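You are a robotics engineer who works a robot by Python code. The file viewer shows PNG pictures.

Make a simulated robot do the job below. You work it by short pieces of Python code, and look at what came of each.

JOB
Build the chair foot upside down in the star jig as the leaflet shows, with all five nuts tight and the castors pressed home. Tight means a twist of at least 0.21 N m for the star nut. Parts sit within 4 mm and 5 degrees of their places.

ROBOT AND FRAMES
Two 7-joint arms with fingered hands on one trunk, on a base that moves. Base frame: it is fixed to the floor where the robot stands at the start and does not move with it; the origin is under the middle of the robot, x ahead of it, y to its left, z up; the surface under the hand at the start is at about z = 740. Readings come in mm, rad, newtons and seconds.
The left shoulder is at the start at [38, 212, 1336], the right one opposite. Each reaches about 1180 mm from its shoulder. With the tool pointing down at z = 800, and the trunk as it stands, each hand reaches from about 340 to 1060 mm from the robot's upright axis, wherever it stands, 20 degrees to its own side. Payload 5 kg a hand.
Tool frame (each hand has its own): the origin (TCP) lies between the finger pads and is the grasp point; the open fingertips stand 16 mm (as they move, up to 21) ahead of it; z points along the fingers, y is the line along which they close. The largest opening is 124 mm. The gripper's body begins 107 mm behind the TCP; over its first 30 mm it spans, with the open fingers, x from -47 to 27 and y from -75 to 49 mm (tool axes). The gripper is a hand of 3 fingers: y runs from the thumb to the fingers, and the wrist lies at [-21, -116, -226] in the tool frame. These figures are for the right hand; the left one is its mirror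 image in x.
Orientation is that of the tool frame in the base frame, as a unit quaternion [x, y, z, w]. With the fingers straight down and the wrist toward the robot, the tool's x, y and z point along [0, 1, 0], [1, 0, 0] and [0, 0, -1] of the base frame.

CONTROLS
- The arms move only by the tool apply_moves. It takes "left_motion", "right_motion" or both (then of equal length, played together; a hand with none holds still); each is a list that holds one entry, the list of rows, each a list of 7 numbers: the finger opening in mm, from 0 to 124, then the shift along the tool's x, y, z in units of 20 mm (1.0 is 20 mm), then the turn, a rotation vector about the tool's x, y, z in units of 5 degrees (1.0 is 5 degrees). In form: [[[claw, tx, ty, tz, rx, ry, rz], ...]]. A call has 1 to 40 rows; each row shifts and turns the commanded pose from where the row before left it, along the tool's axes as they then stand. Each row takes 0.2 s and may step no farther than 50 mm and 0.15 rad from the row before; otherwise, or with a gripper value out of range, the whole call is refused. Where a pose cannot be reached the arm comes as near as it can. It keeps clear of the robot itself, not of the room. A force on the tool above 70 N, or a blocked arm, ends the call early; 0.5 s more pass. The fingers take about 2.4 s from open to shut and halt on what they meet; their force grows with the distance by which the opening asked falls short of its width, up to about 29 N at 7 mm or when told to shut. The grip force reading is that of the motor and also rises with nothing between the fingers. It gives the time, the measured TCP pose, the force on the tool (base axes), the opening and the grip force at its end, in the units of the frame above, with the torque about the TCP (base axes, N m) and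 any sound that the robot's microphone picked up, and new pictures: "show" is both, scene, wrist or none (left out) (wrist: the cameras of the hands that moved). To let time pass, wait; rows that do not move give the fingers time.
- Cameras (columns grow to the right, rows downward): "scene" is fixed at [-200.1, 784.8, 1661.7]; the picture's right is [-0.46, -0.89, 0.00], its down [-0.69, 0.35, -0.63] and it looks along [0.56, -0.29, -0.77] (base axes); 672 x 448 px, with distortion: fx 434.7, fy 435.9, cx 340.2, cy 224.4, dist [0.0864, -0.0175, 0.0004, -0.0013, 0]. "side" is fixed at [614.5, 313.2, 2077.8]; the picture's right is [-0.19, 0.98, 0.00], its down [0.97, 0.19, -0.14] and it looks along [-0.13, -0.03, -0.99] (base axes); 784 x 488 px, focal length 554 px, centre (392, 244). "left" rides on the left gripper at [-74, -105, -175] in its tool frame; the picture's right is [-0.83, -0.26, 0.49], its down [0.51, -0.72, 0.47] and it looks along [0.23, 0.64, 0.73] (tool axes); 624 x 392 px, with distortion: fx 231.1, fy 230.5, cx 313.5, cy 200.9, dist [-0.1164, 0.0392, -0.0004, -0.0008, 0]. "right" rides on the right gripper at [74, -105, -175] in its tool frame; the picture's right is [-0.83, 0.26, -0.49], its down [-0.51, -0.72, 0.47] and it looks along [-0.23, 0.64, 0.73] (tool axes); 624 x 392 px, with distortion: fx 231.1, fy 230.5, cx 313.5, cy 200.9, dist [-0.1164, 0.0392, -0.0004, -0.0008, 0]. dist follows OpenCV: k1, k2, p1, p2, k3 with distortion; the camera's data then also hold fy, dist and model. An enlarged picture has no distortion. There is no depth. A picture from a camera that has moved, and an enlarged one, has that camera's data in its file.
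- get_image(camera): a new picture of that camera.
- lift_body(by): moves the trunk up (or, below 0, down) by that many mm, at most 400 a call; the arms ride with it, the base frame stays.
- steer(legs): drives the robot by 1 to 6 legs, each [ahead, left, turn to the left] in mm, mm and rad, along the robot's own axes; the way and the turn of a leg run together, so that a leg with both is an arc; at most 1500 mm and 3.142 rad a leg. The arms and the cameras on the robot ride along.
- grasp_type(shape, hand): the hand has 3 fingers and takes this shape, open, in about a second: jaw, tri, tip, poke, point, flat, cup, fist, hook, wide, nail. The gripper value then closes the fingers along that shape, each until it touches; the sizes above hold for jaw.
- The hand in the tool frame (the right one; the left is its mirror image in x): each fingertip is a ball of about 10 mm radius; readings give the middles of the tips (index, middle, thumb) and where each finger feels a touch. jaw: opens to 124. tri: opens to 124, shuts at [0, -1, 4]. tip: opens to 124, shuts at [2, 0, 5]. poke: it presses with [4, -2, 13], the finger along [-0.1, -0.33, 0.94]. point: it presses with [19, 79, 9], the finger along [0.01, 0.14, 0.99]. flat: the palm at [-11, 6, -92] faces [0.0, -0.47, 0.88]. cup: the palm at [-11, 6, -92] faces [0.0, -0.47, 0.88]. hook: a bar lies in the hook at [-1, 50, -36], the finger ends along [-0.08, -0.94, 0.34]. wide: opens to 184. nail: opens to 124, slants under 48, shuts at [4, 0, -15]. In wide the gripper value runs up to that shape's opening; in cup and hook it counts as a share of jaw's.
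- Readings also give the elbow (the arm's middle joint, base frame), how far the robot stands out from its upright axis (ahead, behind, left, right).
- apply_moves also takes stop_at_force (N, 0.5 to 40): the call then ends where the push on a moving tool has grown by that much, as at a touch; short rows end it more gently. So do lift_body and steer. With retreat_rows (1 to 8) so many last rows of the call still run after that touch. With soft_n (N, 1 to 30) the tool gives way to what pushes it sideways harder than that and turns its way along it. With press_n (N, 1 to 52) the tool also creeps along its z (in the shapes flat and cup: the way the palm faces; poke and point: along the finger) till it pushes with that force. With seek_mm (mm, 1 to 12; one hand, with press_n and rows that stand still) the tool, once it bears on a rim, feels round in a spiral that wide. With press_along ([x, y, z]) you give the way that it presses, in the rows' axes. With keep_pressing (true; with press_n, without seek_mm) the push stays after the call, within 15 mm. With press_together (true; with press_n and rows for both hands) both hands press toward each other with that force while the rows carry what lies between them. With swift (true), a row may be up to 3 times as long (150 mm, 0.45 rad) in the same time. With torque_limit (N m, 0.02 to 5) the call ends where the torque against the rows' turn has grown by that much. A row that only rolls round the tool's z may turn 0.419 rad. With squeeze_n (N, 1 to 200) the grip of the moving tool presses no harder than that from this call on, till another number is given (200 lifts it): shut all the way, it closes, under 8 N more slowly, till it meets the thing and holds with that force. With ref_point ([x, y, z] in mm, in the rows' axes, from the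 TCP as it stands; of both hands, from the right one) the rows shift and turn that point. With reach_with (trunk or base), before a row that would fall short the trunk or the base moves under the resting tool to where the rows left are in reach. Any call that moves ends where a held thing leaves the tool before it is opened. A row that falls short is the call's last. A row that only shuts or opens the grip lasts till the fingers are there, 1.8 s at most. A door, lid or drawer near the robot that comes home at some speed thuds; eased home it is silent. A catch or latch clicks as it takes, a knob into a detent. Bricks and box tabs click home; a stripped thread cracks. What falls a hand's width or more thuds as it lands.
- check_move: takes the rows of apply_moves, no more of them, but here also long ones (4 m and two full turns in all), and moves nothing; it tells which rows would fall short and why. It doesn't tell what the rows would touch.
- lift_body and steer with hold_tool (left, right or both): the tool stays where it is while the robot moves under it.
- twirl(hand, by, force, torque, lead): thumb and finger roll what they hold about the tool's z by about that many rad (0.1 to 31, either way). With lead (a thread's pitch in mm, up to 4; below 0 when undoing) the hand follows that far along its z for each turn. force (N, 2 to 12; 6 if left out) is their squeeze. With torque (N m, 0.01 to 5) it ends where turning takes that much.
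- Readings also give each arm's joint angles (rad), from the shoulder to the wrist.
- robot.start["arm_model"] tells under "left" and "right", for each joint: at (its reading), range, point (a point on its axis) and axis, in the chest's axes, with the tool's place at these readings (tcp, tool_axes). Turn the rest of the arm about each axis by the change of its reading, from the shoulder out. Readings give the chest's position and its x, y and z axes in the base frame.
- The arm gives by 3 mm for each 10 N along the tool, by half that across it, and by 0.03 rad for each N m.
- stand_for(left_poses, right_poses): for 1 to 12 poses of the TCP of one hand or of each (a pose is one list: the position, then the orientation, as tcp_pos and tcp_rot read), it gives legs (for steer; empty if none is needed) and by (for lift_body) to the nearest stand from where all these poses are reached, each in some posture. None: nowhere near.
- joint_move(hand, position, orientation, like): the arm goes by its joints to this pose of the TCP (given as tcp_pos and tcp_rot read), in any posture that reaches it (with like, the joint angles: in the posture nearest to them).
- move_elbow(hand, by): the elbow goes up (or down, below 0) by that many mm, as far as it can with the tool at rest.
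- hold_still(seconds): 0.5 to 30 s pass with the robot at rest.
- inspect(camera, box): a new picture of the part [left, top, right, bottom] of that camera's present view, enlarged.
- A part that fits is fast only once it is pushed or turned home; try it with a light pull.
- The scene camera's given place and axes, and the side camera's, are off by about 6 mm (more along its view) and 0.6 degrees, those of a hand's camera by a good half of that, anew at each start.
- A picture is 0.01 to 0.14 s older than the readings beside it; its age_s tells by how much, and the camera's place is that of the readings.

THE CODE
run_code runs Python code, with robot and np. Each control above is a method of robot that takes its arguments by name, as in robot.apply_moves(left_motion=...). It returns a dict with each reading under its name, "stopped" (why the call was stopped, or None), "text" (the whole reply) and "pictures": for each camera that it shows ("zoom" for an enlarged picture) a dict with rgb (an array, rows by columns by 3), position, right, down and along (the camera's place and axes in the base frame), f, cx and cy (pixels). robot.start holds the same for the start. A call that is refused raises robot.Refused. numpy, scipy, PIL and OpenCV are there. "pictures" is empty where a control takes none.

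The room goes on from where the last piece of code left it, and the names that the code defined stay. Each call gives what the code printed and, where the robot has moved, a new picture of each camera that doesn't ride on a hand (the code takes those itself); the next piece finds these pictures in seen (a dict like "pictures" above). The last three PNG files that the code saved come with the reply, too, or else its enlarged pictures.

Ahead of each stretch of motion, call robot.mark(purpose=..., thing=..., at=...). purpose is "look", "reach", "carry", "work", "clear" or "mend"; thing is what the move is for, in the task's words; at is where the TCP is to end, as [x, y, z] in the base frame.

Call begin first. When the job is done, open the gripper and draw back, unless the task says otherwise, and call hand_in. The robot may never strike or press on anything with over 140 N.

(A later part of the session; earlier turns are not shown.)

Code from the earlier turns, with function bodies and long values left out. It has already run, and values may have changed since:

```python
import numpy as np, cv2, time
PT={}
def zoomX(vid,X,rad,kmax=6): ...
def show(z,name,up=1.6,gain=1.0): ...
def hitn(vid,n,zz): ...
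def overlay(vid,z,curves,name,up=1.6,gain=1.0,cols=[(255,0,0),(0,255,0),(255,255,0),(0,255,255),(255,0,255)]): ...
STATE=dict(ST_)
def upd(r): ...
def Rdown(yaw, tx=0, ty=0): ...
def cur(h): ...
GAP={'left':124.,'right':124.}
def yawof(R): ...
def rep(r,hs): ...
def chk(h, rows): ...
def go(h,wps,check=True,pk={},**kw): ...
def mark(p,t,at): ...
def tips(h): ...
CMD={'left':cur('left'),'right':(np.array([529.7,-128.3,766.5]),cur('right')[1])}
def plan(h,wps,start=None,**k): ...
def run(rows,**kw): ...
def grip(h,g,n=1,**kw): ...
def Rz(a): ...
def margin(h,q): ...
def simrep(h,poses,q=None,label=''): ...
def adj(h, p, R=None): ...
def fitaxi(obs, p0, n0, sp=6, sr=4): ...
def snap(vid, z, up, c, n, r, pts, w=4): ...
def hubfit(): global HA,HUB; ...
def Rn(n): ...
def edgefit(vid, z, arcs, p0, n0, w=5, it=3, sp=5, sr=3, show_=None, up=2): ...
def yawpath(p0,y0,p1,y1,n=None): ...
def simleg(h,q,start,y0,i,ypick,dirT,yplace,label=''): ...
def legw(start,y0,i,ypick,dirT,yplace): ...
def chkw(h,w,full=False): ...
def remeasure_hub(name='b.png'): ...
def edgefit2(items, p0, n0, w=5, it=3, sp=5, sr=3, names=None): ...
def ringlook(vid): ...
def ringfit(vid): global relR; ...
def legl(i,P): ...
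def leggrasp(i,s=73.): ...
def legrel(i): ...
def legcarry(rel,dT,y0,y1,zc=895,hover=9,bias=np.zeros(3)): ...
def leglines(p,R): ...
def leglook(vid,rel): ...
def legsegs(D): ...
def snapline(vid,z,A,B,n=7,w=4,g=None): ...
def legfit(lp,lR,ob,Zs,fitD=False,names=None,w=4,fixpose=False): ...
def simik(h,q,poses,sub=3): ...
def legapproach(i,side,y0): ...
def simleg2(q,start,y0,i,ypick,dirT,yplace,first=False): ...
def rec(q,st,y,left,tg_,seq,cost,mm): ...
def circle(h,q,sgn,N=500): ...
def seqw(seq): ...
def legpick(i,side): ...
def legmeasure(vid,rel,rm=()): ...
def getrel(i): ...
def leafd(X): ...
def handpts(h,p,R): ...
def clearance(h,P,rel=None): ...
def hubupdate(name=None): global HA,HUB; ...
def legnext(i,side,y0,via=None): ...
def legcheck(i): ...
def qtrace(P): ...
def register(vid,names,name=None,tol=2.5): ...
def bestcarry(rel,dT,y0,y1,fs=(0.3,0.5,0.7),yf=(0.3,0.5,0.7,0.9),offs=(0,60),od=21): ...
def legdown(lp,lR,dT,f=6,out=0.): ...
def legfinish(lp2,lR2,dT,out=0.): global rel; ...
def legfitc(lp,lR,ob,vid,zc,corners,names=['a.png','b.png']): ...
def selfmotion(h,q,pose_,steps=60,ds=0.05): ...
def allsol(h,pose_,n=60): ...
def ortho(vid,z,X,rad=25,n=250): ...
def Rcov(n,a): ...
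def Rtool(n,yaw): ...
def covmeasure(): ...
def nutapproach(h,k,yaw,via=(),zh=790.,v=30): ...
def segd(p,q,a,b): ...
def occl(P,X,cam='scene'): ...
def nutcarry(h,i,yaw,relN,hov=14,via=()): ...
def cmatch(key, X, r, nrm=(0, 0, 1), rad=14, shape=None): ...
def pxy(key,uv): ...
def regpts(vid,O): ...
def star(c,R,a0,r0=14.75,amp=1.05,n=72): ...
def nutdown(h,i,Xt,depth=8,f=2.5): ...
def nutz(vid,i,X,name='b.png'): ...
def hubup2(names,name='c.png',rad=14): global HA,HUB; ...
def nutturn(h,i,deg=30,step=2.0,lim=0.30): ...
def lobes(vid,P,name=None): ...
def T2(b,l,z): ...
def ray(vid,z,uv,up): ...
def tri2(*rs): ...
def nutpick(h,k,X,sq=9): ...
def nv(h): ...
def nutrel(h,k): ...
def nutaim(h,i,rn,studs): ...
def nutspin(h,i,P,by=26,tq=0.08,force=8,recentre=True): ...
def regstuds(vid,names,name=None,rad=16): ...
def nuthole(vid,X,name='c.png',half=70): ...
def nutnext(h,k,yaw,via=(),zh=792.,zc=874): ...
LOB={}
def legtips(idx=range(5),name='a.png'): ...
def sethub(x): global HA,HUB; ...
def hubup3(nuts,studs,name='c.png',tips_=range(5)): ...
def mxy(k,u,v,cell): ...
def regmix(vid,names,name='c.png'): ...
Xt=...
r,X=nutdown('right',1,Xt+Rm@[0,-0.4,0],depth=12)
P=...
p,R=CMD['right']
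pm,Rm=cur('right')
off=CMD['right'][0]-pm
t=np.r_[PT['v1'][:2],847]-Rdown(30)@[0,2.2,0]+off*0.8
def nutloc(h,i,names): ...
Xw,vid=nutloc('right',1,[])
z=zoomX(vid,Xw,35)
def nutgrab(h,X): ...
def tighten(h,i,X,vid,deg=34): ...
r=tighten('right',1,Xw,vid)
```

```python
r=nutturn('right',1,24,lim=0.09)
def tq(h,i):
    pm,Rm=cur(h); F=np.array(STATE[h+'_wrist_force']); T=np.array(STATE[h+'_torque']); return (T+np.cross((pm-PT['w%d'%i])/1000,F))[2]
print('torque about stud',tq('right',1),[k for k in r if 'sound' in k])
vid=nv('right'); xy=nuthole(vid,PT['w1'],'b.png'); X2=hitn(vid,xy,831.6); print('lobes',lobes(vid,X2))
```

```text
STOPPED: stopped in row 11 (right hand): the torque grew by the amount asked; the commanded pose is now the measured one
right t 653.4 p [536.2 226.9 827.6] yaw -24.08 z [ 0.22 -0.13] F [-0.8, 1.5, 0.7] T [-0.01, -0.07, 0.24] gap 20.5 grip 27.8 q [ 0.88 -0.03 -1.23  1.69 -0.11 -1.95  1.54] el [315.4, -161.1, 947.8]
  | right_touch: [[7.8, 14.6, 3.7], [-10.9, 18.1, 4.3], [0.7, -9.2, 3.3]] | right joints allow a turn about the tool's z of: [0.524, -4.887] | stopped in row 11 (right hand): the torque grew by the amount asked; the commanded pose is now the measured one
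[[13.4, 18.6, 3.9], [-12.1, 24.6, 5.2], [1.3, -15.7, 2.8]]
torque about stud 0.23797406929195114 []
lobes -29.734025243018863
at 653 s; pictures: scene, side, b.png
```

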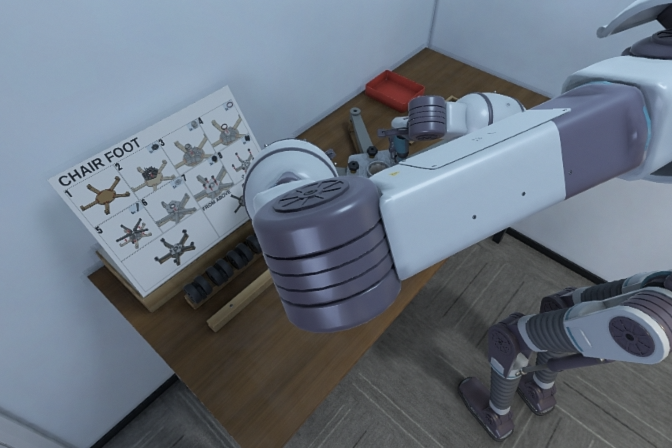

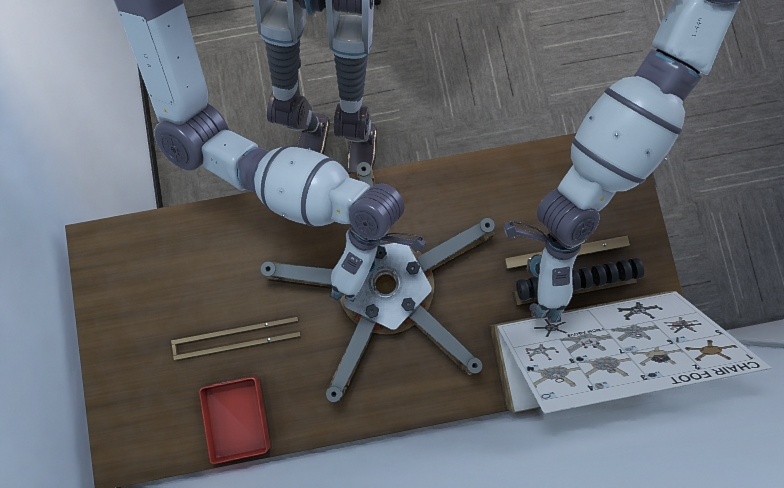

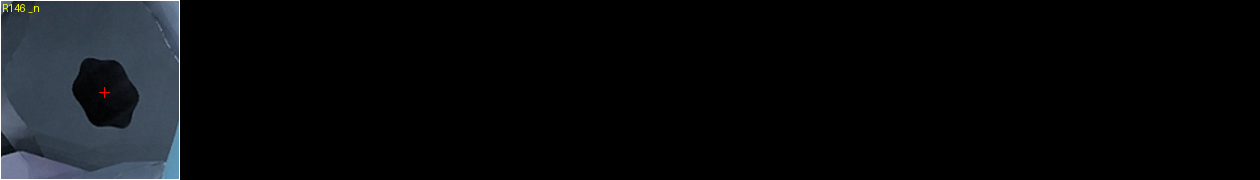

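```python
r=upd(robot.hold_still(seconds=1.0)); print(r['text'])
print(tq('right',1))
```

```text
t: 654.4
left_tcp_pos: [487.4, 616.0, 867.9]
left_tcp_rot: [0.566, 0.824, -0.001, -0.002]
left_wrist_force: [0.0, -0.4, 0.0]
left_mean force: [0.02, 0.31, 0.11]
left_torque: [-0.02, -0.01, -0.02]
left_finger_gap: 62.7
left_grip_force: 0.1
left_shape: tri
left_fingertips: [[-12.1, 41.4, 5.5], [11.9, 40.4, 5.6], [-0.5, -42.1, 4.0]]
left_joint angles: [1.518, 1.693, -1.831, 1.986, 0.616, -0.635, 1.236]
left_elbow: [13.4, 688.3, 1334.0]
right_tcp_pos: [536.2, 226.9, 827.6]
right_tcp_rot: [0.839, 0.544, 0.0, 0.002]
right_wrist_force: [0.7, 1.6, 0.5]
right_mean force: [0.19, 1.16, 0.03]
right_torque: [-0.02, -0.03, 0.3]
right_finger_gap: 20.5
right_grip_force: 28.1
right_shape: tri
right_fingertips: [[13.4, 18.6, 3.9], [-12.1, 24.6, 5.2], [1.3, -15.7, 2.8]]
right_touch: [[8.3, 14.5, 4.2], [-10.9, 18.1, 4.7], [-0.5, -8.7, 3.1]]
right_joint angles: [0.878, -0.033, -1.229, 1.686, -0.113, -1.948, 1.543]
right_elbow: [315.4, -161.1, 947.8]
trunk travel left (down, up): [-519.0, 44.0]
robot x, y, heading: [-0.3, 0.7, -0.002]
stands out: [603.0, 260.0, 770.0, 282.0]
chest position: [19.5, 0.0, 1341.3]
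chest axes: [[0.9597, 0.0, -0.2811], [0.0, 1.0, -0.0001], [0.2811, 0.0001, 0.9597]]
0.2921567888188851
at 654 s; pictures: scene, side
```

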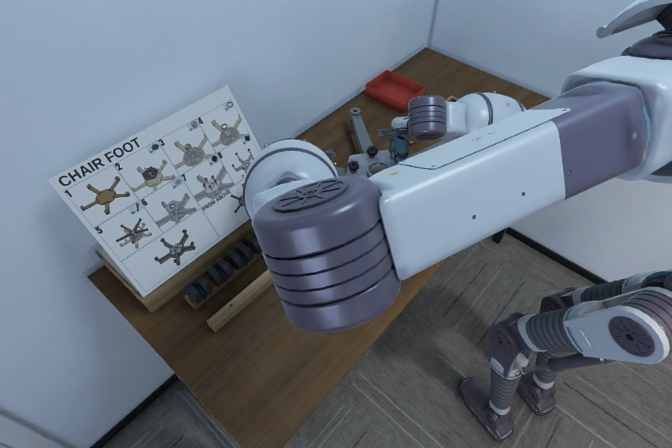

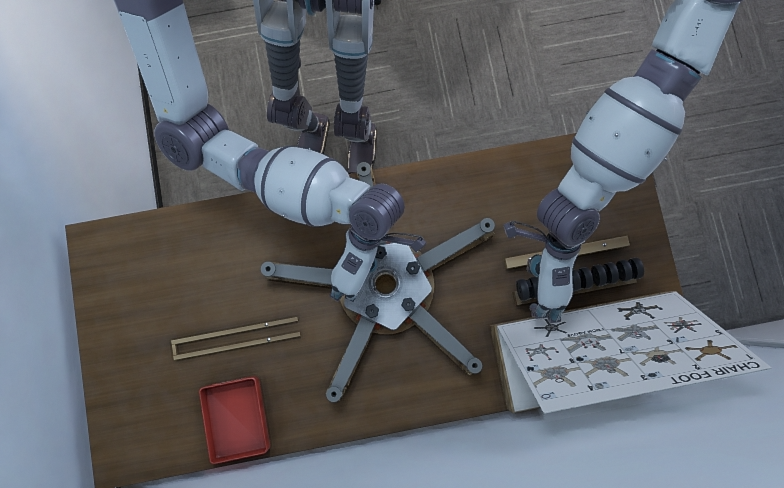

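```python
def nuthop(h,i,yaw,g=40):
    p,R=CMD[h]; mark('clear','star nut',p+[0,0,28]); r=grip(h,g,1)
    Rg=Rdown(yaw); t=np.r_[PT['v%d'%i][:2],849.5]-Rg@[0,2.2,0]
    w=[(np.r_[p[:2],862],None,42,14),(np.r_[t[:2],862],Rg,44,10),(t,Rg,44)]
    rl,PL=plan(h,w,v=30); tx=chk(h,rl); c=clearance(h,PL); print(tx,c); simrep(h,PL)
    if 'every' not in tx or c[0]<15: return None
    mark('reach','star nut',t-[0,0,19]); return run({h:rl})
def refresh(nuts,tips_):
    hubup3(nuts,[],tips_=tips_)
    for i in range(5): PT['w%d'%i]=PT['v%d'%i]+[0,0,13.5]
def nutgrab(h,X):
    pm,Rm=cur(h); d=Rm@(Rm.T@(X-pm)-np.array([0,2.6,-0.3])); t=CMD[h][0]+d*[0.7,0.7,1]
    mark('reach','star nut',pm+d)
    rows,_=plan(h,[(t-d*[0,0,0.55],None,None,3),(t,None,None)],v=8,acc=0.5)
    for q in rows: q[0]=44.
    r=run({h:rows},stop_at_force=4)
    if r['stopped']: return None
    r=grip(h,0,4,squeeze_n=28)
    if r[h+'_grip_force']<15: r=grip(h,0,2)
    pm,Rm=cur(h); print(STATE[h+'_fingertips'],'nut in tool',Rm.T@(X-pm)); return r
def nutturn(h,i,deg=30,step=2.0,lim=0.30,fast=0):
    pm,Rm=cur(h); mark('work','star nut',pm); n=int(round((deg-4*fast)/step))
    r=upd(robot.apply_moves(**{h+'_motion':[[[0,0,0,0,0,0,0.8]]*fast+[[0,0,0,0,0,0,step/5]]*n]},torque_limit=lim,ref_point=[0,3.0,0])); CMD[h]=cur(h); rep(r,[h]); print(STATE[h+'_fingertips'],'about stud %.2f'%tq(h,i)); return r
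def tighten(h,i,X,vid,deg=62):
    l0=lobes(vid,X); r=nutgrab(h,X)
    if r is None: return None
    t0=tq(h,i); print('start torque %.2f'%t0)
    r=nutturn(h,i,deg,step=2.5,lim=0.29,fast=6)
    v2=nv(h); xy=nuthole(v2,X,'b.png'); X2=hitn(v2,xy,831.6); l1=lobes(v2,X2); print('lobes before %.1f after %.1f'%(l0,l1),[r[k] for k in r if 'sound' in k or 'hear' in k])
    show(zoomX(v2,X2,35),'a.png',1.8,1.5); return r
r=nuthop('right',3,75)
if r is not None and not r['stopped']:
    refresh([0,4],[0,2,3,4]); Xw,vid=nutloc('right',3,[]); r=tighten('right',3,Xw,vid)
```

```text
right t 656.0 p [536.4 225.8 827.7] yaw -24.59 z [-0.03 -0.16] F [-0.8, -0.4, -0.8] T [-0.01, 0.03, -0.03] gap 42.6 grip 0.0 q [ 0.88 -0.04 -1.23  1.69 -0.12 -1.95  1.55] el [314.5, -161.5, 945.0]
  | left_mean force: [-0.11, 0.12, -0.16] | right_mean force: [0.6, 0.62, 0.06] | right joints allow a turn about the tool's z of: [0.524, -4.887]
every row is in reach (157, 'leaflet', 0, 16)
 side wall: elbow 367 wrist 755; back wall wrist 437; elbow zmin 948; joint margin 0.02 (j6); err 0.0 end q [ 1.19  0.07 -1.43  1.66  0.78 -1.06  0.22] elbow [ 420. -211. 1044.]
right t 659.8 p [491.2 343.7 851.5] yaw 74.49 z [-0.13 -0.1 ] F [0.6, 0.5, -0.1] T [-0.02, -0.06, -0.03] gap 42.3 grip 0.1 q [ 1.25  0.08 -1.49  1.66  0.81 -1.01  0.28] el [434.5, -215.0, 1065.1]
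  | right joints allow a turn about the tool's z of: [1.745, -2.269]
by tips [535.26 292.1   57.88] 1.7
hub [534.7  291.51  57.31] res 0.78 was (array([534.7 , 293.12, 752.  ]), np.float64(57.93464010989309)) lobes {0: 0.0, 3: 50.0, 4: 50.0, 2: 28.0, 1: np.float64(21.37599801279222)}
nut in tool: hand cam [ 2.    1.61 19.9 ] side cam [ 1.36  1.89 20.  ]
right t 661.1 p [488.9 344.3 830.2] yaw 74.37 z [-0.24 -0.08] F [-0.4, -0.8, -0.1] T [-0.01, -0.01, 0.0] gap 42.3 grip 0.0 q [ 1.23  0.08 -1.5   1.64  0.79 -0.99  0.27] el [432.0, -214.4, 1056.6]
  | right joints allow a turn about the tool's z of: [1.745, -2.269]
right t 662.9 p [487.  344.8 830.1] yaw 74.37 z [-0.23  0.03] F [-2.0, 1.3, 0.5] T [0.03, -0.02, -0.05] gap 20.9 grip 28.3 q [ 1.23  0.08 -1.5   1.64  0.79 -0.99  0.27] el [427.4, -213.9, 1057.2]
  | left_mean force: [-0.14, -0.15, -0.12] | right_mean force: [-0.11, 0.69, 0.14] | right_touch: [[9.1, 12.0, 4.8], [-9.6, 15.5, 4.1], [-2.1, -12.6, 2.9]] | right joints allow a turn about the tool's z of: [1.745, -2.269]
[[12.8, 16.8, 5.4], [-13.2, 21.7, 4.0], [0.9, -18.5, 2.4]] nut in tool [-2.62  1.77 -1.46]
start torque -0.06
STOPPED: stopped in row 12 (right hand): the torque grew by the amount asked; the commanded pose is now the measured one
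right t 667.2 p [486.3 347.7 829.1] yaw 40.35 z [-0.27  0.5 ] F [-1.5, 3.5, -0.5] T [-0.02, 0.01, 0.18] gap 18.8 grip 28.0 q [ 1.08  0.02 -1.44  1.7   0.32 -1.31  0.88] el [382.6, -182.2, 1003.6]
  | right_touch: [[6.8, 11.8, 5.0], [-10.8, 16.2, 3.9], [-1.1, -10.2, 3.1]] | right joints allow a turn about the tool's z of: [1.396, -2.793] | stopped in row 12 (right hand): the torque grew by the amount asked; the commanded pose is now the measured one
[[12.9, 15.3, 4.7], [-12.7, 23.4, 4.1], [1.2, -17.1, 3.4]] about stud 0.17
lobes before -9.8 after 28.9 []
at 667 s; pictures: scene, side, c.png, b.png, a.png
```

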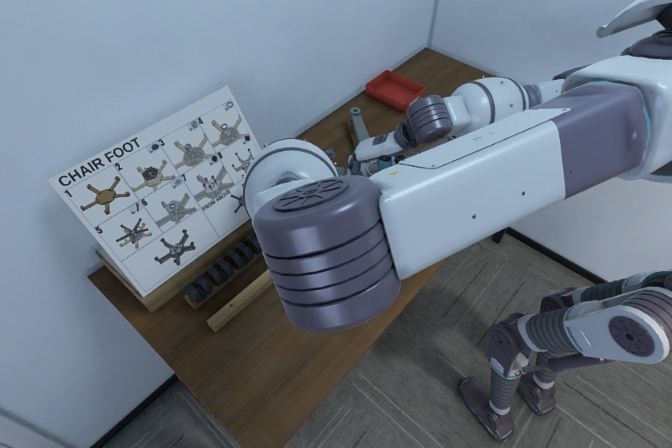

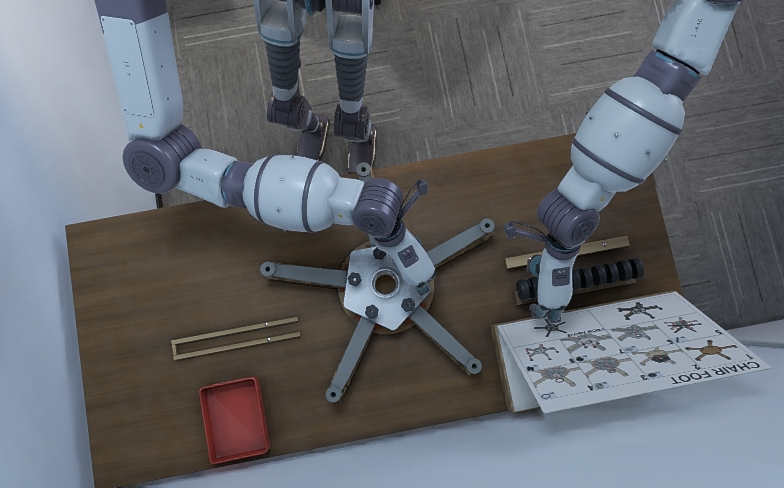

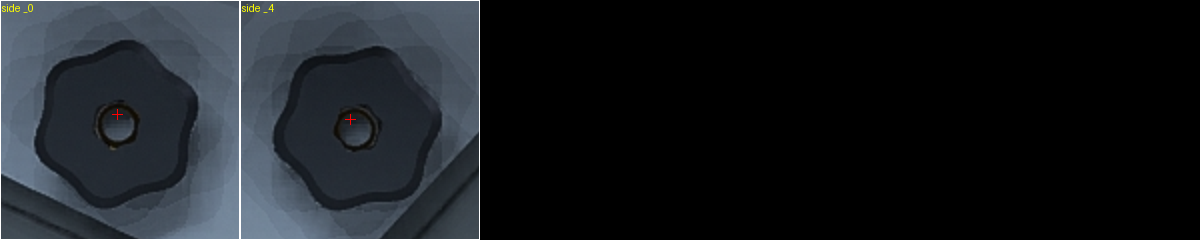

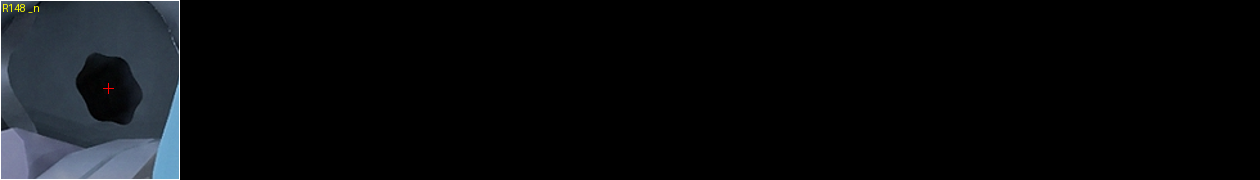

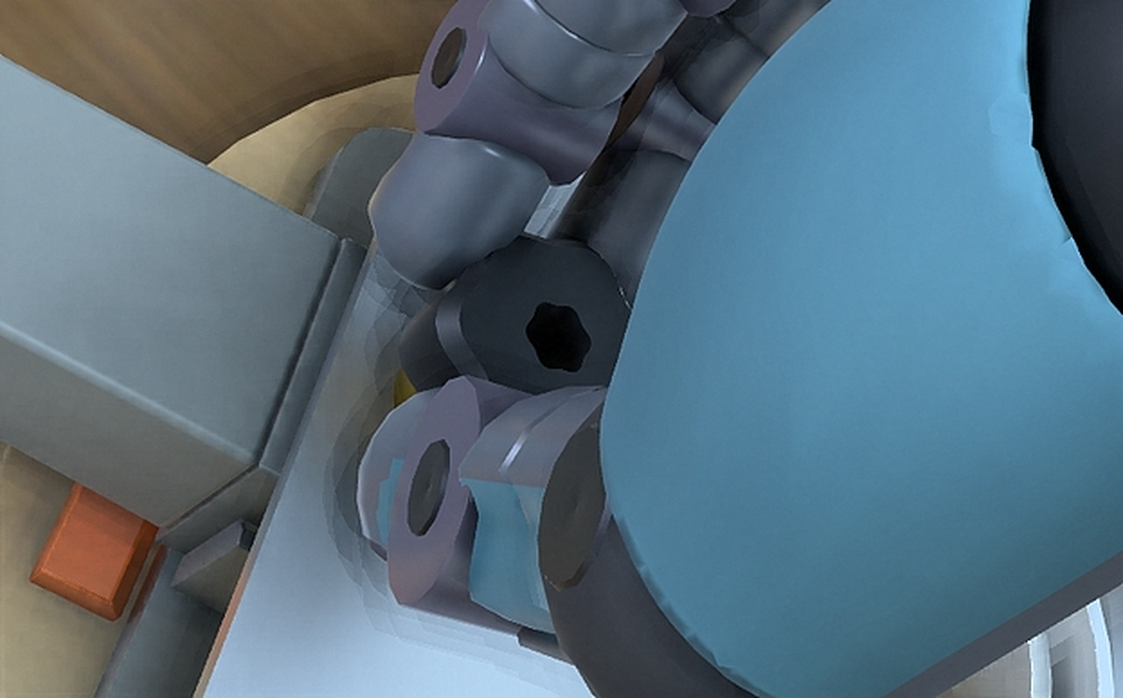

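```python
r=nutturn('right',3,30,step=2.5,lim=0.13)
vid=nv('right'); xy=nuthole(vid,PT['w3'],'b.png'); X2=hitn(vid,xy,831.6); print('lobes',lobes(vid,X2))
r=upd(robot.hold_still(seconds=0.5)); print('%.2f'%tq('right',3))
```

```text
STOPPED: stopped in row 4 (right hand): the torque grew by the amount asked; the commanded pose is now the measured one
right t 668.8 p [486.2 349.3 829.3] yaw 32.61 z [-0.38  0.73] F [-1.7, 2.1, 0.0] T [0.0, 0.0, 0.21] gap 19.2 grip 28.0 q [ 1.04 -0.01 -1.42  1.7   0.24 -1.4   0.99] el [368.4, -170.2, 992.3]
  | right_touch: [[6.2, 10.4, 4.3], [-12.1, 15.9, 4.6], [-2.0, -9.9, 3.3]] | right joints allow a turn about the tool's z of: [1.222, -2.967] | stopped in row 4 (right hand): the torque grew by the amount asked; the commanded pose is now the measured one
[[12.2, 14.2, 4.2], [-12.7, 23.4, 4.1], [-0.7, -17.9, 3.4]] about stud 0.21
lobes 24.98324371146256
0.20
at 669 s; pictures: scene, side, b.png
```

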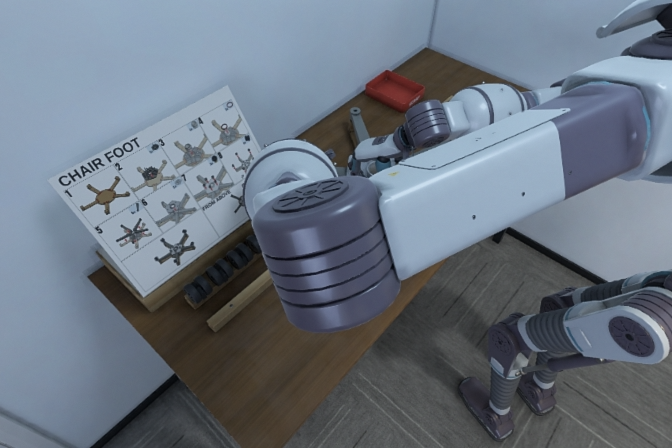

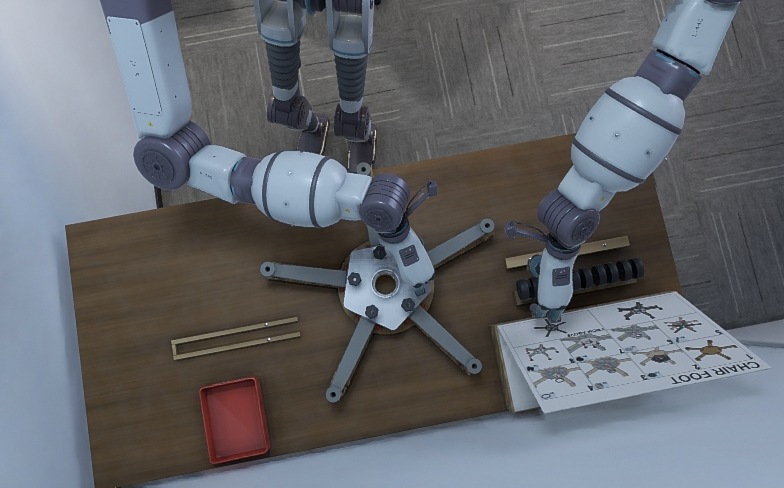

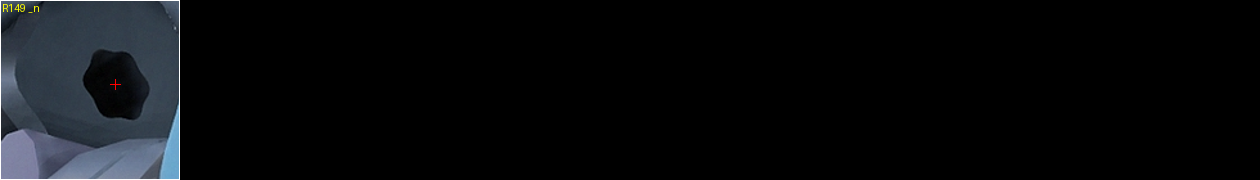

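```python
r=nutturn('right',3,22.5,step=2.5,lim=0.22)
vid=nv('right'); xy=nuthole(vid,PT['w3'],'b.png'); X2=hitn(vid,xy,831.6); print('lobes',lobes(vid,X2))
r=upd(robot.hold_still(seconds=0.5)); print('%.2f'%tq('right',3))
```

```text
right t 672.6 p [487.9 350.4 831. ] yaw 10.39 z [-0.31  0.7 ] F [3.2, 4.7, 0.3] T [0.07, -0.07, 0.45] gap 18.9 grip 28.1 q [ 1.12 -0.08 -1.53  1.65  0.21 -1.61  1.43] el [390.8, -135.7, 1020.2]
  | right_touch: [[7.3, 10.4, 4.2], [-11.0, 19.0, 4.2], [0.4, -10.8, 1.9]] | right joints allow a turn about the tool's z of: [0.698, -3.316]
[[12.0, 13.0, 4.1], [-11.2, 23.8, 3.8], [-0.7, -17.2, 1.3]] about stud 0.42
lobes 10.661588863879418
0.43
at 673 s; pictures: scene, side, b.png
```

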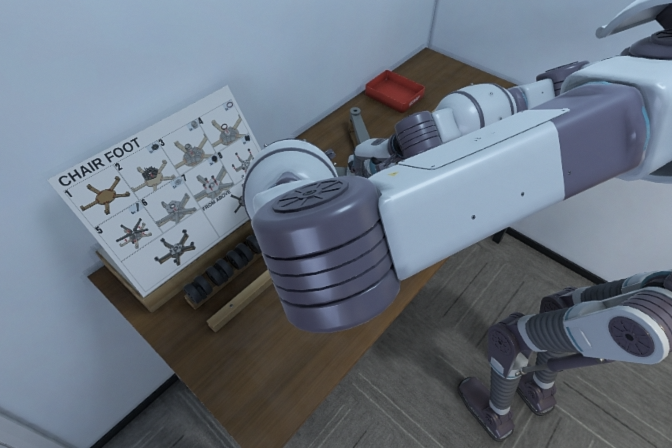

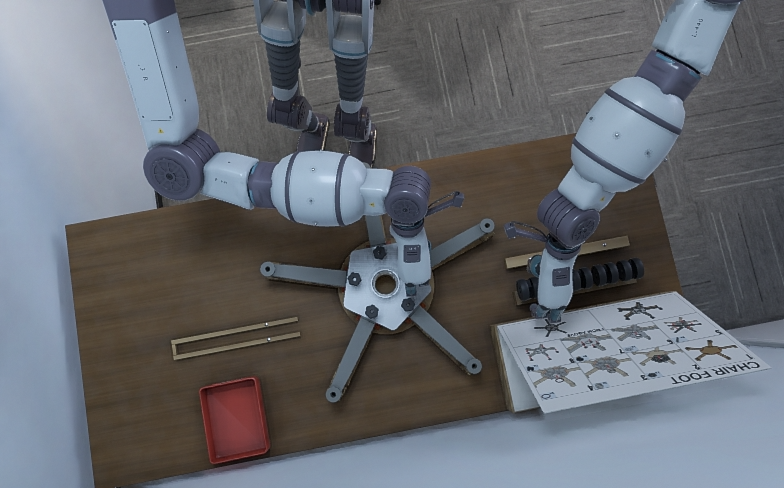

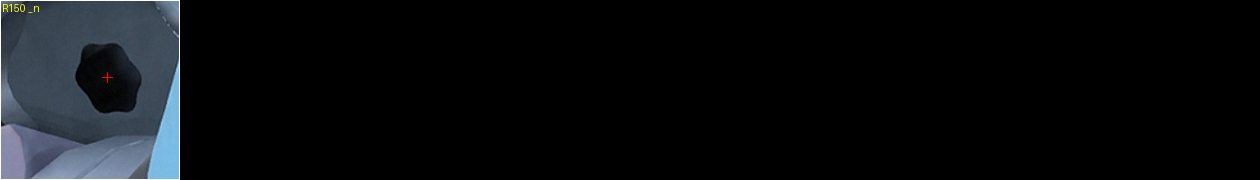

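```python
def tighten(h,i,X,vid,deg=62,aim=0.33):
    l0=lobes(vid,X); r=nutgrab(h,X)
    if r is None: return None
    t0=tq(h,i); print('start torque %.2f'%t0)
    r=nutturn(h,i,deg,step=2.5,lim=float(np.clip(aim-0.7*t0,0.2,0.4)),fast=5)
    v2=nv(h); xy=nuthole(v2,X,'b.png'); X2=hitn(v2,xy,831.6); l1=lobes(v2,X2); print('lobes before %.1f after %.1f'%(l0,l1),[r[k] for k in r if 'sound' in k or 'hear' in k])
    show(zoomX(v2,X2,35),'a.png',1.8,1.5); return r
r=nuthop('right',0,80)
if r is not None and not r['stopped']:
    refresh([2,3,4],[0,2,3,4]); Xw,vid=nutloc('right',0,[]); r=tighten('right',0,Xw,vid)
```

```text
right t 675.7 p [488.3 350.5 831. ] yaw 11.12 z [-0.33  0.86] F [0.9, 0.9, 0.4] T [0.02, -0.04, 0.0] gap 39.5 grip 0.0 q [ 1.13 -0.08 -1.53  1.65  0.21 -1.6   1.42] el [393.5, -138.1, 1020.6]
  | left_mean force: [-0.15, 0.09, -0.13] | right_mean force: [0.07, 0.47, 0.06] | right joints allow a turn about the tool's z of: [0.698, -3.316]
every row is in reach (177, 'leaflet', 0, 0)
 side wall: elbow 300 wrist 645; back wall wrist 348; elbow zmin 1022; joint margin 0.32 (j2); err 0.0 end q [ 1.44  0.19 -1.59  1.5   1.21 -0.81 -0.07] elbow [ 475. -264. 1141.]
right t 678.7 p [600.  270.6 850.2] yaw 79.33 z [0. 0.] F [-0.5, -0.5, 0.2] T [0.0, -0.03, 0.0] gap 42.3 grip 0.0 q [ 1.43  0.19 -1.58  1.52  1.18 -0.81 -0.04] el [472.2, -267.4, 1136.2]
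  | right joints allow a turn about the tool's z of: [2.094, -2.793]
by tips [536.05 291.25  57.79] 1.6
hub [536.7  291.72  57.57] res 0.24 was (array([535.26, 292.1 , 752.  ]), np.float64(57.88150184143881)) lobes {0: 0.0, 3: 11.0, 4: 50.0, 2: 28.0, 1: np.float64(21.37599801279222)}
nut in tool: hand cam [-2.86  2.43 18.6 ] side cam [-3.78  4.44 18.7 ]
right t 680.0 p [602.5 271.6 829.2] yaw 79.33 z [0. 0.] F [0.3, -0.1, -0.9] T [0.0, -0.02, 0.0] gap 42.3 grip 0.1 q [ 1.41  0.18 -1.59  1.48  1.18 -0.8  -0.07] el [468.2, -265.9, 1126.0]
  | right joints allow a turn about the tool's z of: [3.142, -2.443]
right t 682.0 p [602.1 272.7 828.7] yaw 79.22 z [0.01 0.11] F [-0.5, 2.5, 0.1] T [0.05, 0.02, -0.02] gap 17.4 grip 28.0 q [ 1.41  0.18 -1.59  1.48  1.18 -0.79 -0.07] el [468.2, -265.9, 1126.0]
  | left_mean force: [-0.01, -0.26, 0.02] | right_mean force: [-0.13, 1.67, -0.06] | right_touch: [[7.8, 12.1, 4.9], [-10.2, 14.6, 5.9], [-2.5, -11.9, 2.5]] | right joints allow a turn about the tool's z of: [3.142, -2.443]
[[11.6, 16.9, 5.4], [-13.2, 20.1, 5.4], [1.0, -18.6, 2.8]] nut in tool [-1.64  0.99 -2.85]
start torque -0.03
right t 687.1 p [600.9 275.7 828.6] yaw 17.41 z [ 0.41 -0.02] F [3.2, 9.8, 0.3] T [0.08, -0.1, 0.26] gap 15.7 grip 26.9 q [ 1.21  0.09 -1.46  1.62  0.32 -1.38  1.21] el [426.1, -213.9, 1047.5]
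  | right_touch: [[7.5, 11.9, 5.2], [-11.6, 15.1, 6.0], [-1.2, -10.9, 2.8]] | right joints allow a turn about the tool's z of: [1.047, -3.84]
[[13.0, 15.7, 5.6], [-12.9, 20.5, 6.9], [0.1, -18.6, 2.8]] about stud 0.22
lobes before -0.3 after 4.3 []
at 687 s; pictures: scene, side, c.png, b.png, a.png
```

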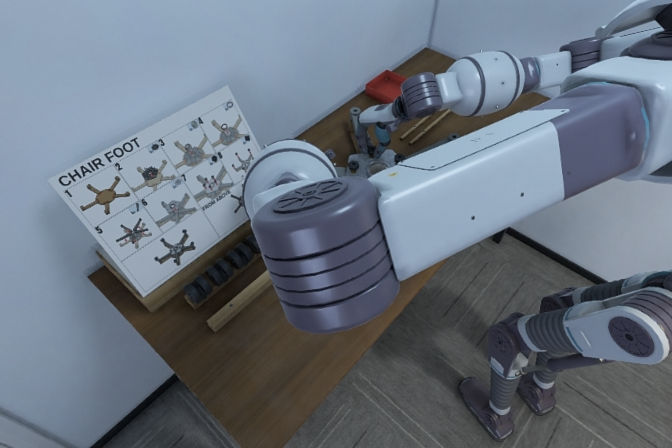

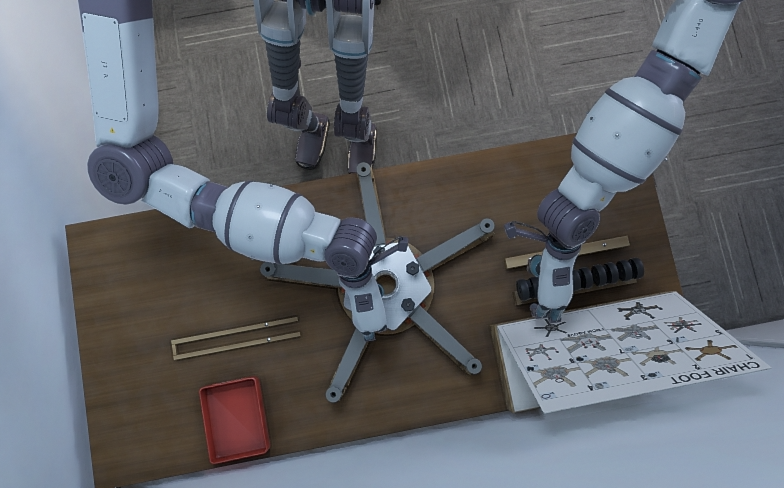

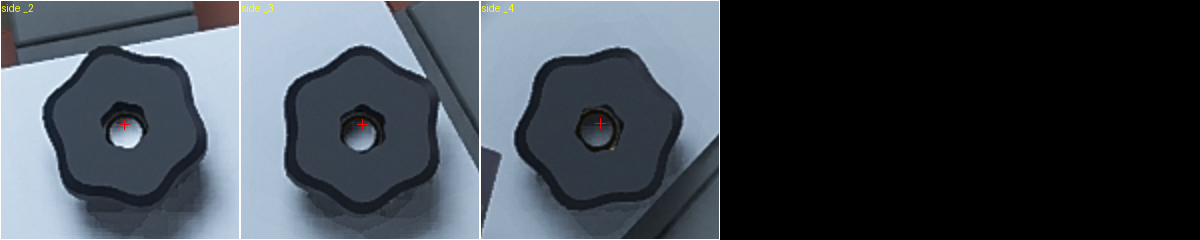

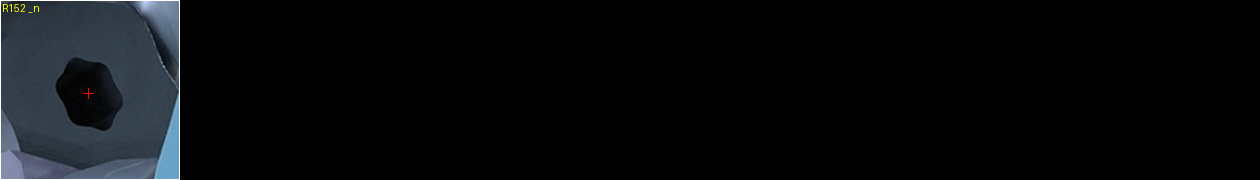

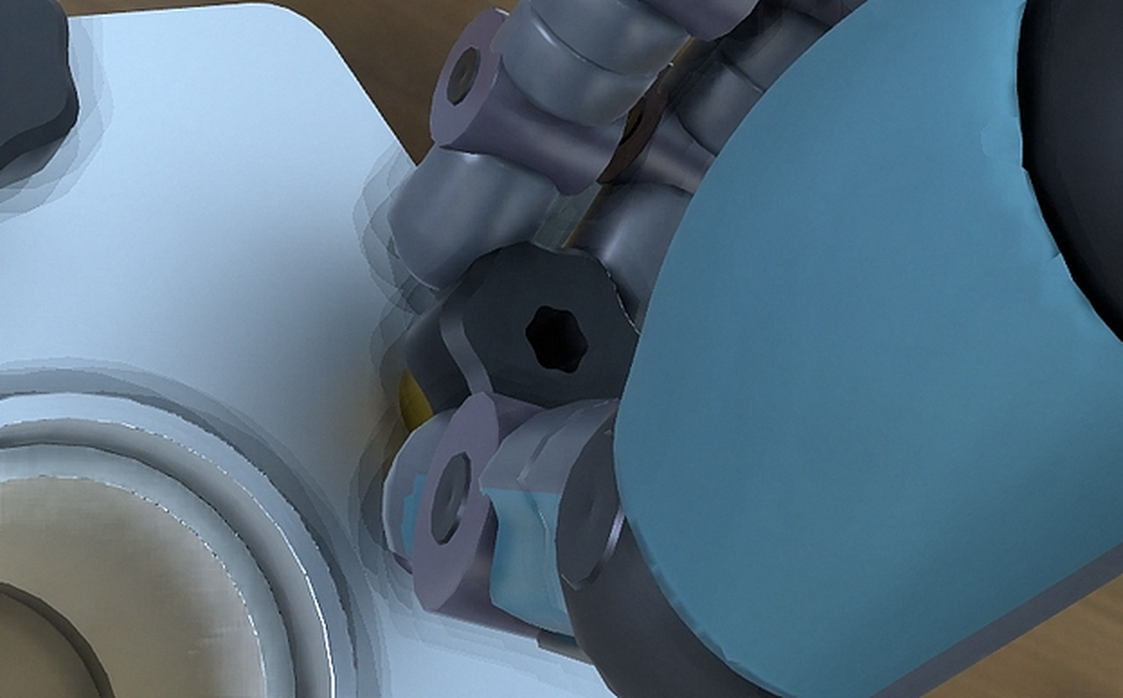

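```python
def nutmore(h,i,deg,lim,step=2.5):
    pm,Rm=cur(h); F=np.array(STATE[h+'_wrist_force'])*[1,1,0]; sh=Rm.T@F*0.22 if np.linalg.norm(F)>4 else np.zeros(3); mark('work','star nut',pm); n=int(round(deg/step))
    rows=[[0,*((sh/20/3) if k<3 else np.zeros(3)),0,0,step/5] for k in range(n)]
    r=upd(robot.apply_moves(**{h+'_motion':[[[float(x) for x in q] for q in rows]]},torque_limit=lim,ref_point=[-1.5,1.5,0])); CMD[h]=cur(h); rep(r,[h]); t1=tq(h,i)
    vid=nv(h); xy=nuthole(vid,PT['w%d'%i],'b.png'); X2=hitn(vid,xy,831.6); print('lobes',lobes(vid,X2))
    r=upd(robot.hold_still(seconds=0.5)); print('about stud %.2f %.2f'%(t1,tq(h,i))); return r
r=nutmore('right',0,22.5,0.15)
```

```text
right t 689.2 p [602.3 276.9 829.8] yaw -5.11 z [0.18 0.32] F [3.4, 6.7, -0.1] T [0.01, -0.05, 0.34] gap 15.8 grip 27.5 q [ 1.15 -0.01 -1.41  1.54  0.21 -1.64  1.49] el [410.9, -171.0, 1031.9]
  | right_touch: [[8.5, 10.3, 5.2], [-11.9, 15.2, 5.7], [-1.7, -11.0, 2.4]] | right joints allow a turn about the tool's z of: [0.698, -3.665]
lobes -13.685488949361092
about stud 0.32 0.29
at 690 s; pictures: scene, side, b.png
```

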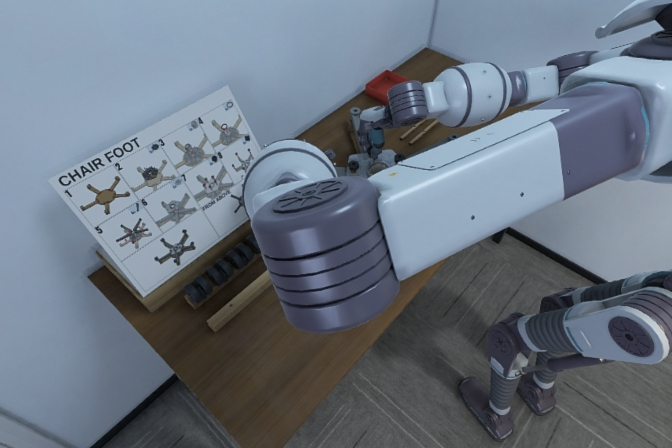

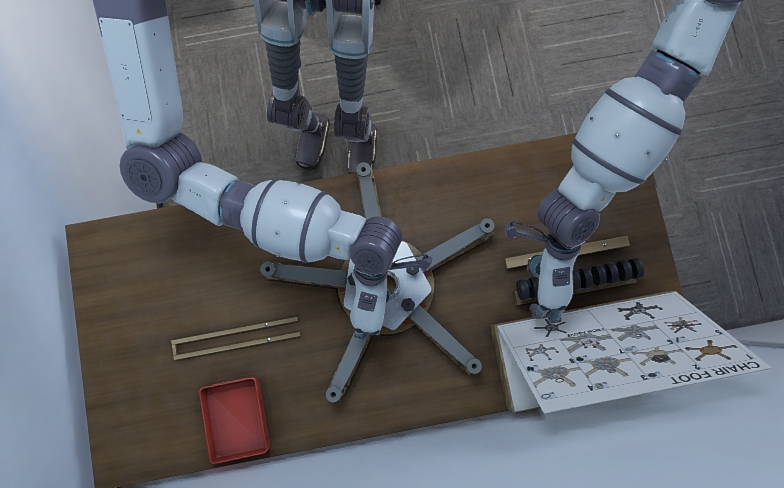

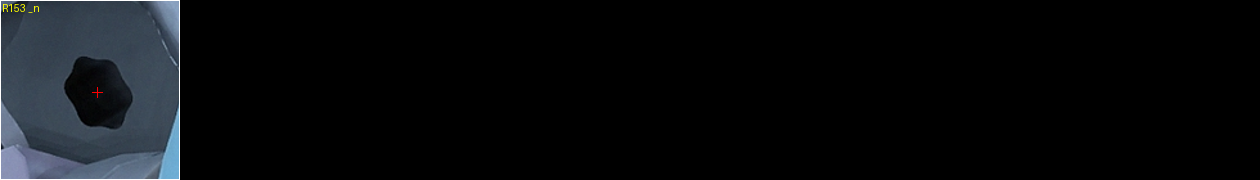

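```python
def nuthop(h,i,yaw,g=40,via=None):
    p,R=CMD[h]; mark('clear','star nut',p+[0,0,28]); r=grip(h,g,1)
    Rg=Rdown(yaw); t=np.r_[PT['v%d'%i][:2],849.5]-Rg@[0,2.2,0]
    w=[(np.r_[p[:2],862],None,g+3,14),(np.r_[t[:2],862],Rg,44,10),(t,Rg,44)]
    rl,PL=plan(h,w,v=30); tx=chk(h,rl); c=clearance(h,PL); print(tx,c); simrep(h,PL)
    if 'every' not in tx or c[0]<15: return None
    mark('reach','star nut',t-[0,0,19]); return run({h:rl})
p,R=CMD['right']
for yaw in (110,125,140):
    Rg=Rdown(yaw); t=np.r_[PT['v2'][:2],849.5]
    w=[(np.r_[p[:2],862],None,35,14),(np.r_[t[:2],862],Rg,44,10),(t,Rg,44),(t-[0,0,20],Rg,44,0),(t-[0,0,20],Rdown(yaw-80),44)]
    rl,PL=plan('right',w,v=30); print(yaw,chk('right',rl),clearance('right',PL)); o=simik('right',STATE['right_joint angles'],PL); Q=np.array([x[0] for x in o]); print(np.abs(np.diff(Q,axis=0)).max(0).round(2),min(margin('right',q) for q in Q)); k=np.argmax([yawof(q[1]) for q in PL]); print(Q[k].round(2),o[k][1][3].round(),Q[-1].round(2))
```

```text
110 every row is in reach (207, 'side', 6, 15)
[0.04 0.04 0.03 0.05 0.15 0.09 0.22] (np.float64(0.3370850894989259), 6)
[ 1.45  0.19 -1.69  1.65  1.47 -0.84 -0.55] [ 474. -267. 1140.] [ 1.14  0.16 -1.54  1.89  0.28 -1.43  1.16]
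125 every row is in reach (207, 'side', 6, 27)
[0.04 0.03 0.03 0.04 0.15 0.09 0.22] (np.float64(0.33717346473187515), 6)
[ 1.44  0.15 -1.66  1.56  1.66 -0.97 -0.91] [ 475. -245. 1137.] [ 1.21  0.21 -1.58  1.89  0.41 -1.23  0.96]
140 every row is in reach (207, 'side', 6, 31)
[0.04 0.03 0.03 0.05 0.15 0.08 0.22] (np.float64(0.337259847808153), 6)
[ 1.44  0.09 -1.64  1.46  1.77 -1.13 -1.21] [ 476. -217. 1136.] [ 1.28  0.24 -1.62  1.87  0.58 -1.05  0.71]
at 690 s; pictures: scene, side
```

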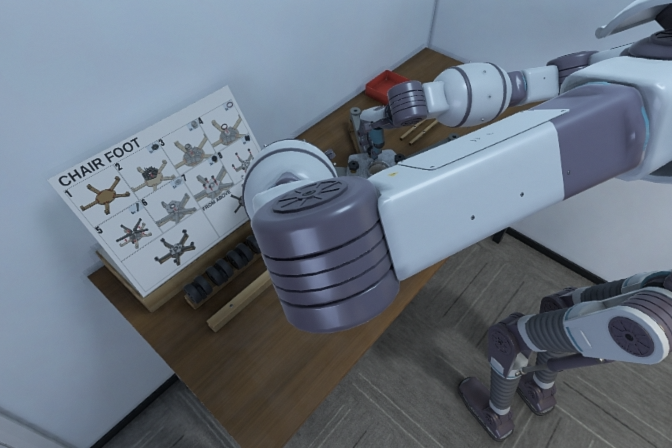

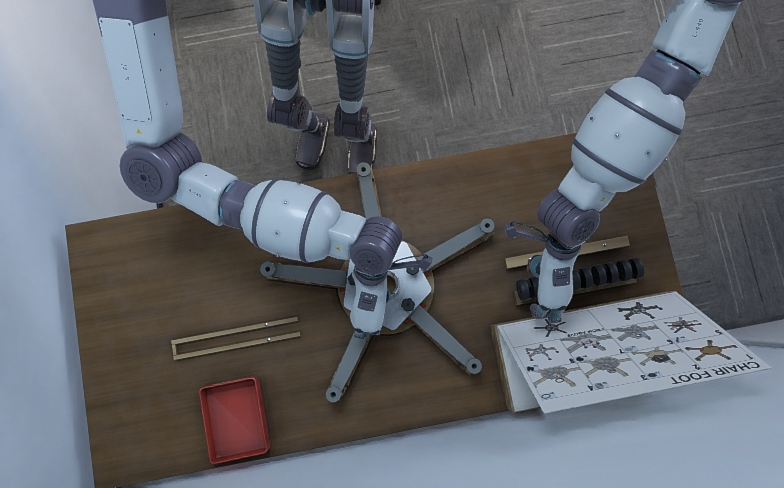

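```python
def nutgrab(h,X):
    pm,Rm=cur(h); sx=1 if h=='right' else -1; d=Rm@(Rm.T@(X-pm)-np.array([-1.2*sx,2.2,0.3])); t=CMD[h][0]+d*[0.7,0.7,1]
    mark('reach','star nut',pm+d)
    rows,_=plan(h,[(t-d*[0,0,0.55],None,None,3),(t,None,None)],v=8,acc=0.5)
    for q in rows: q[0]=44.
    r=run({h:rows},stop_at_force=4)
    if r['stopped']: return None
    r=grip(h,0,4,squeeze_n=28)
    if r[h+'_grip_force']<15: r=grip(h,0,2)
    pm,Rm=cur(h); print(STATE[h+'_fingertips'],'nut in tool',Rm.T@(X-pm)); return r
def nutturn(h,i,deg=30,step=2.0,lim=0.30,fast=0):
    pm,Rm=cur(h); mark('work','star nut',pm); n=int(round((deg-4*fast)/step)); sx=1 if h=='right' else -1
    r=upd(robot.apply_moves(**{h+'_motion':[[[0,0,0,0,0,0,0.8]]*fast+[[0,0,0,0,0,0,step/5]]*n]},torque_limit=lim,ref_point=[-1.8*sx,2.0,0])); CMD[h]=cur(h); rep(r,[h]); print(STATE[h+'_fingertips'],'about stud %.2f'%tq(h,i)); return r
r=nuthop('right',2,130,g=32)
if r is not None and not r['stopped']:
    refresh([0,3,4],[0,2,3,4]); Xw,vid=nutloc('right',2,[]); r=tighten('right',2,Xw,vid,deg=80,aim=0.34)
    r=upd(robot.hold_still(seconds=0.5)); print('%.2f'%tq('right',2))
```

```text
right t 691.9 p [602.6 277.1 829.8] yaw -4.78 z [0.42 0.39] F [1.1, 0.1, 1.2] T [0.02, 0.04, 0.01] gap 34.0 grip 0.2 q [ 1.15 -0.01 -1.42  1.54  0.21 -1.63  1.48] el [404.7, -171.5, 1029.3]
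  | left_mean force: [-0.22, -0.29, -0.24] | right_mean force: [0.6, 0.62, 0.29] | right joints allow a turn about the tool's z of: [0.698, -3.665]
every row is in reach (208, 'side', 6, 12)
 side wall: elbow 283 wrist 667; back wall wrist 373; elbow zmin 1034; joint margin 0.35 (j6); err 0.0 end q [ 1.45  0.13 -1.64  1.54  1.71 -1.03 -1.  ] elbow [ 479. -240. 1146.]
right t 696.6 p [471.1 264.7 850.6] yaw 129.41 z [-0.29 -0.22] F [-0.1, 0.7, -0.9] T [0.01, -0.01, -0.01] gap 41.2 grip 0.0 q [ 1.44  0.13 -1.62  1.55  1.69 -1.05 -0.98] el [477.5, -240.6, 1135.6]
  | right joints allow a turn about the tool's z of: [3.491, -2.443]
by tips [536.1  291.45  57.79] 1.7
hub [536.09 291.38  56.77] res 0.76 was (array([536.7 , 291.72, 752.  ]), np.float64(57.57309680536001)) lobes {0: 48.0, 3: 11.0, 4: 50.0, 2: 28.0, 1: np.float64(21.37599801279222)}
nut in tool: hand cam [ 1.49  0.75 19.01] side cam [-0.57  0.59 19.1 ]
right t 697.9 p [472.3 261.7 831. ] yaw 129.37 z [-0.28 -0.22] F [-0.1, 1.0, -0.4] T [0.0, 0.02, -0.02] gap 41.2 grip 0.1 q [ 1.42  0.14 -1.63  1.53  1.68 -1.04 -1.  ] el [470.2, -241.6, 1129.1]
  | right joints allow a turn about the tool's z of: [2.618, -2.443]
right t 699.5 p [472.2 261.9 830.5] yaw 129.37 z [-0.18 -0.19] F [-0.3, -0.1, 0.2] T [0.05, 0.01, -0.02] gap 22.6 grip 19.8 q [ 1.42  0.14 -1.63  1.53  1.67 -1.04 -1.  ] el [469.7, -241.2, 1127.9]
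  | left_mean force: [0.17, -0.05, 0.03] | right_mean force: [-0.33, 0.31, -0.15] | right_touch: [[8.8, 14.0, 4.6], [-8.0, 17.4, 3.9], [0.3, -12.5, 3.0]] | right joints allow a turn about the tool's z of: [2.618, -2.443]
[[13.0, 19.8, 5.0], [-12.5, 22.2, 3.9], [0.9, -20.1, 3.5]] nut in tool [-0.34  3.54 -1.05]
start torque -0.02
STOPPED: stopped in row 29 (right hand): the torque grew by the amount asked; the commanded pose is now the measured one
right t 708.9 p [465.4 267.  830.7] yaw 53.89 z [-0.51  0.29] F [-2.8, 0.2, -0.4] T [0.02, 0.0, 0.21] gap 19.2 grip 27.5 q [ 1.19  0.22 -1.54  1.89  0.49 -1.15  0.77] el [412.3, -283.2, 1044.0]
  | right_touch: [[7.0, 10.5, 4.2], [-11.1, 16.5, 5.4], [-1.5, -8.7, 3.2]] | right joints allow a turn about the tool's z of: [1.222, -3.665] | stopped in row 29 (right hand): the torque grew by the amount asked; the commanded pose is now the measured one
[[12.7, 14.8, 3.4], [-13.2, 23.0, 4.9], [0.6, -17.4, 3.3]] about stud 0.21
lobes before 28.9 after -18.6 []
0.24
at 709 s; pictures: scene, side, c.png, b.png, a.png
```

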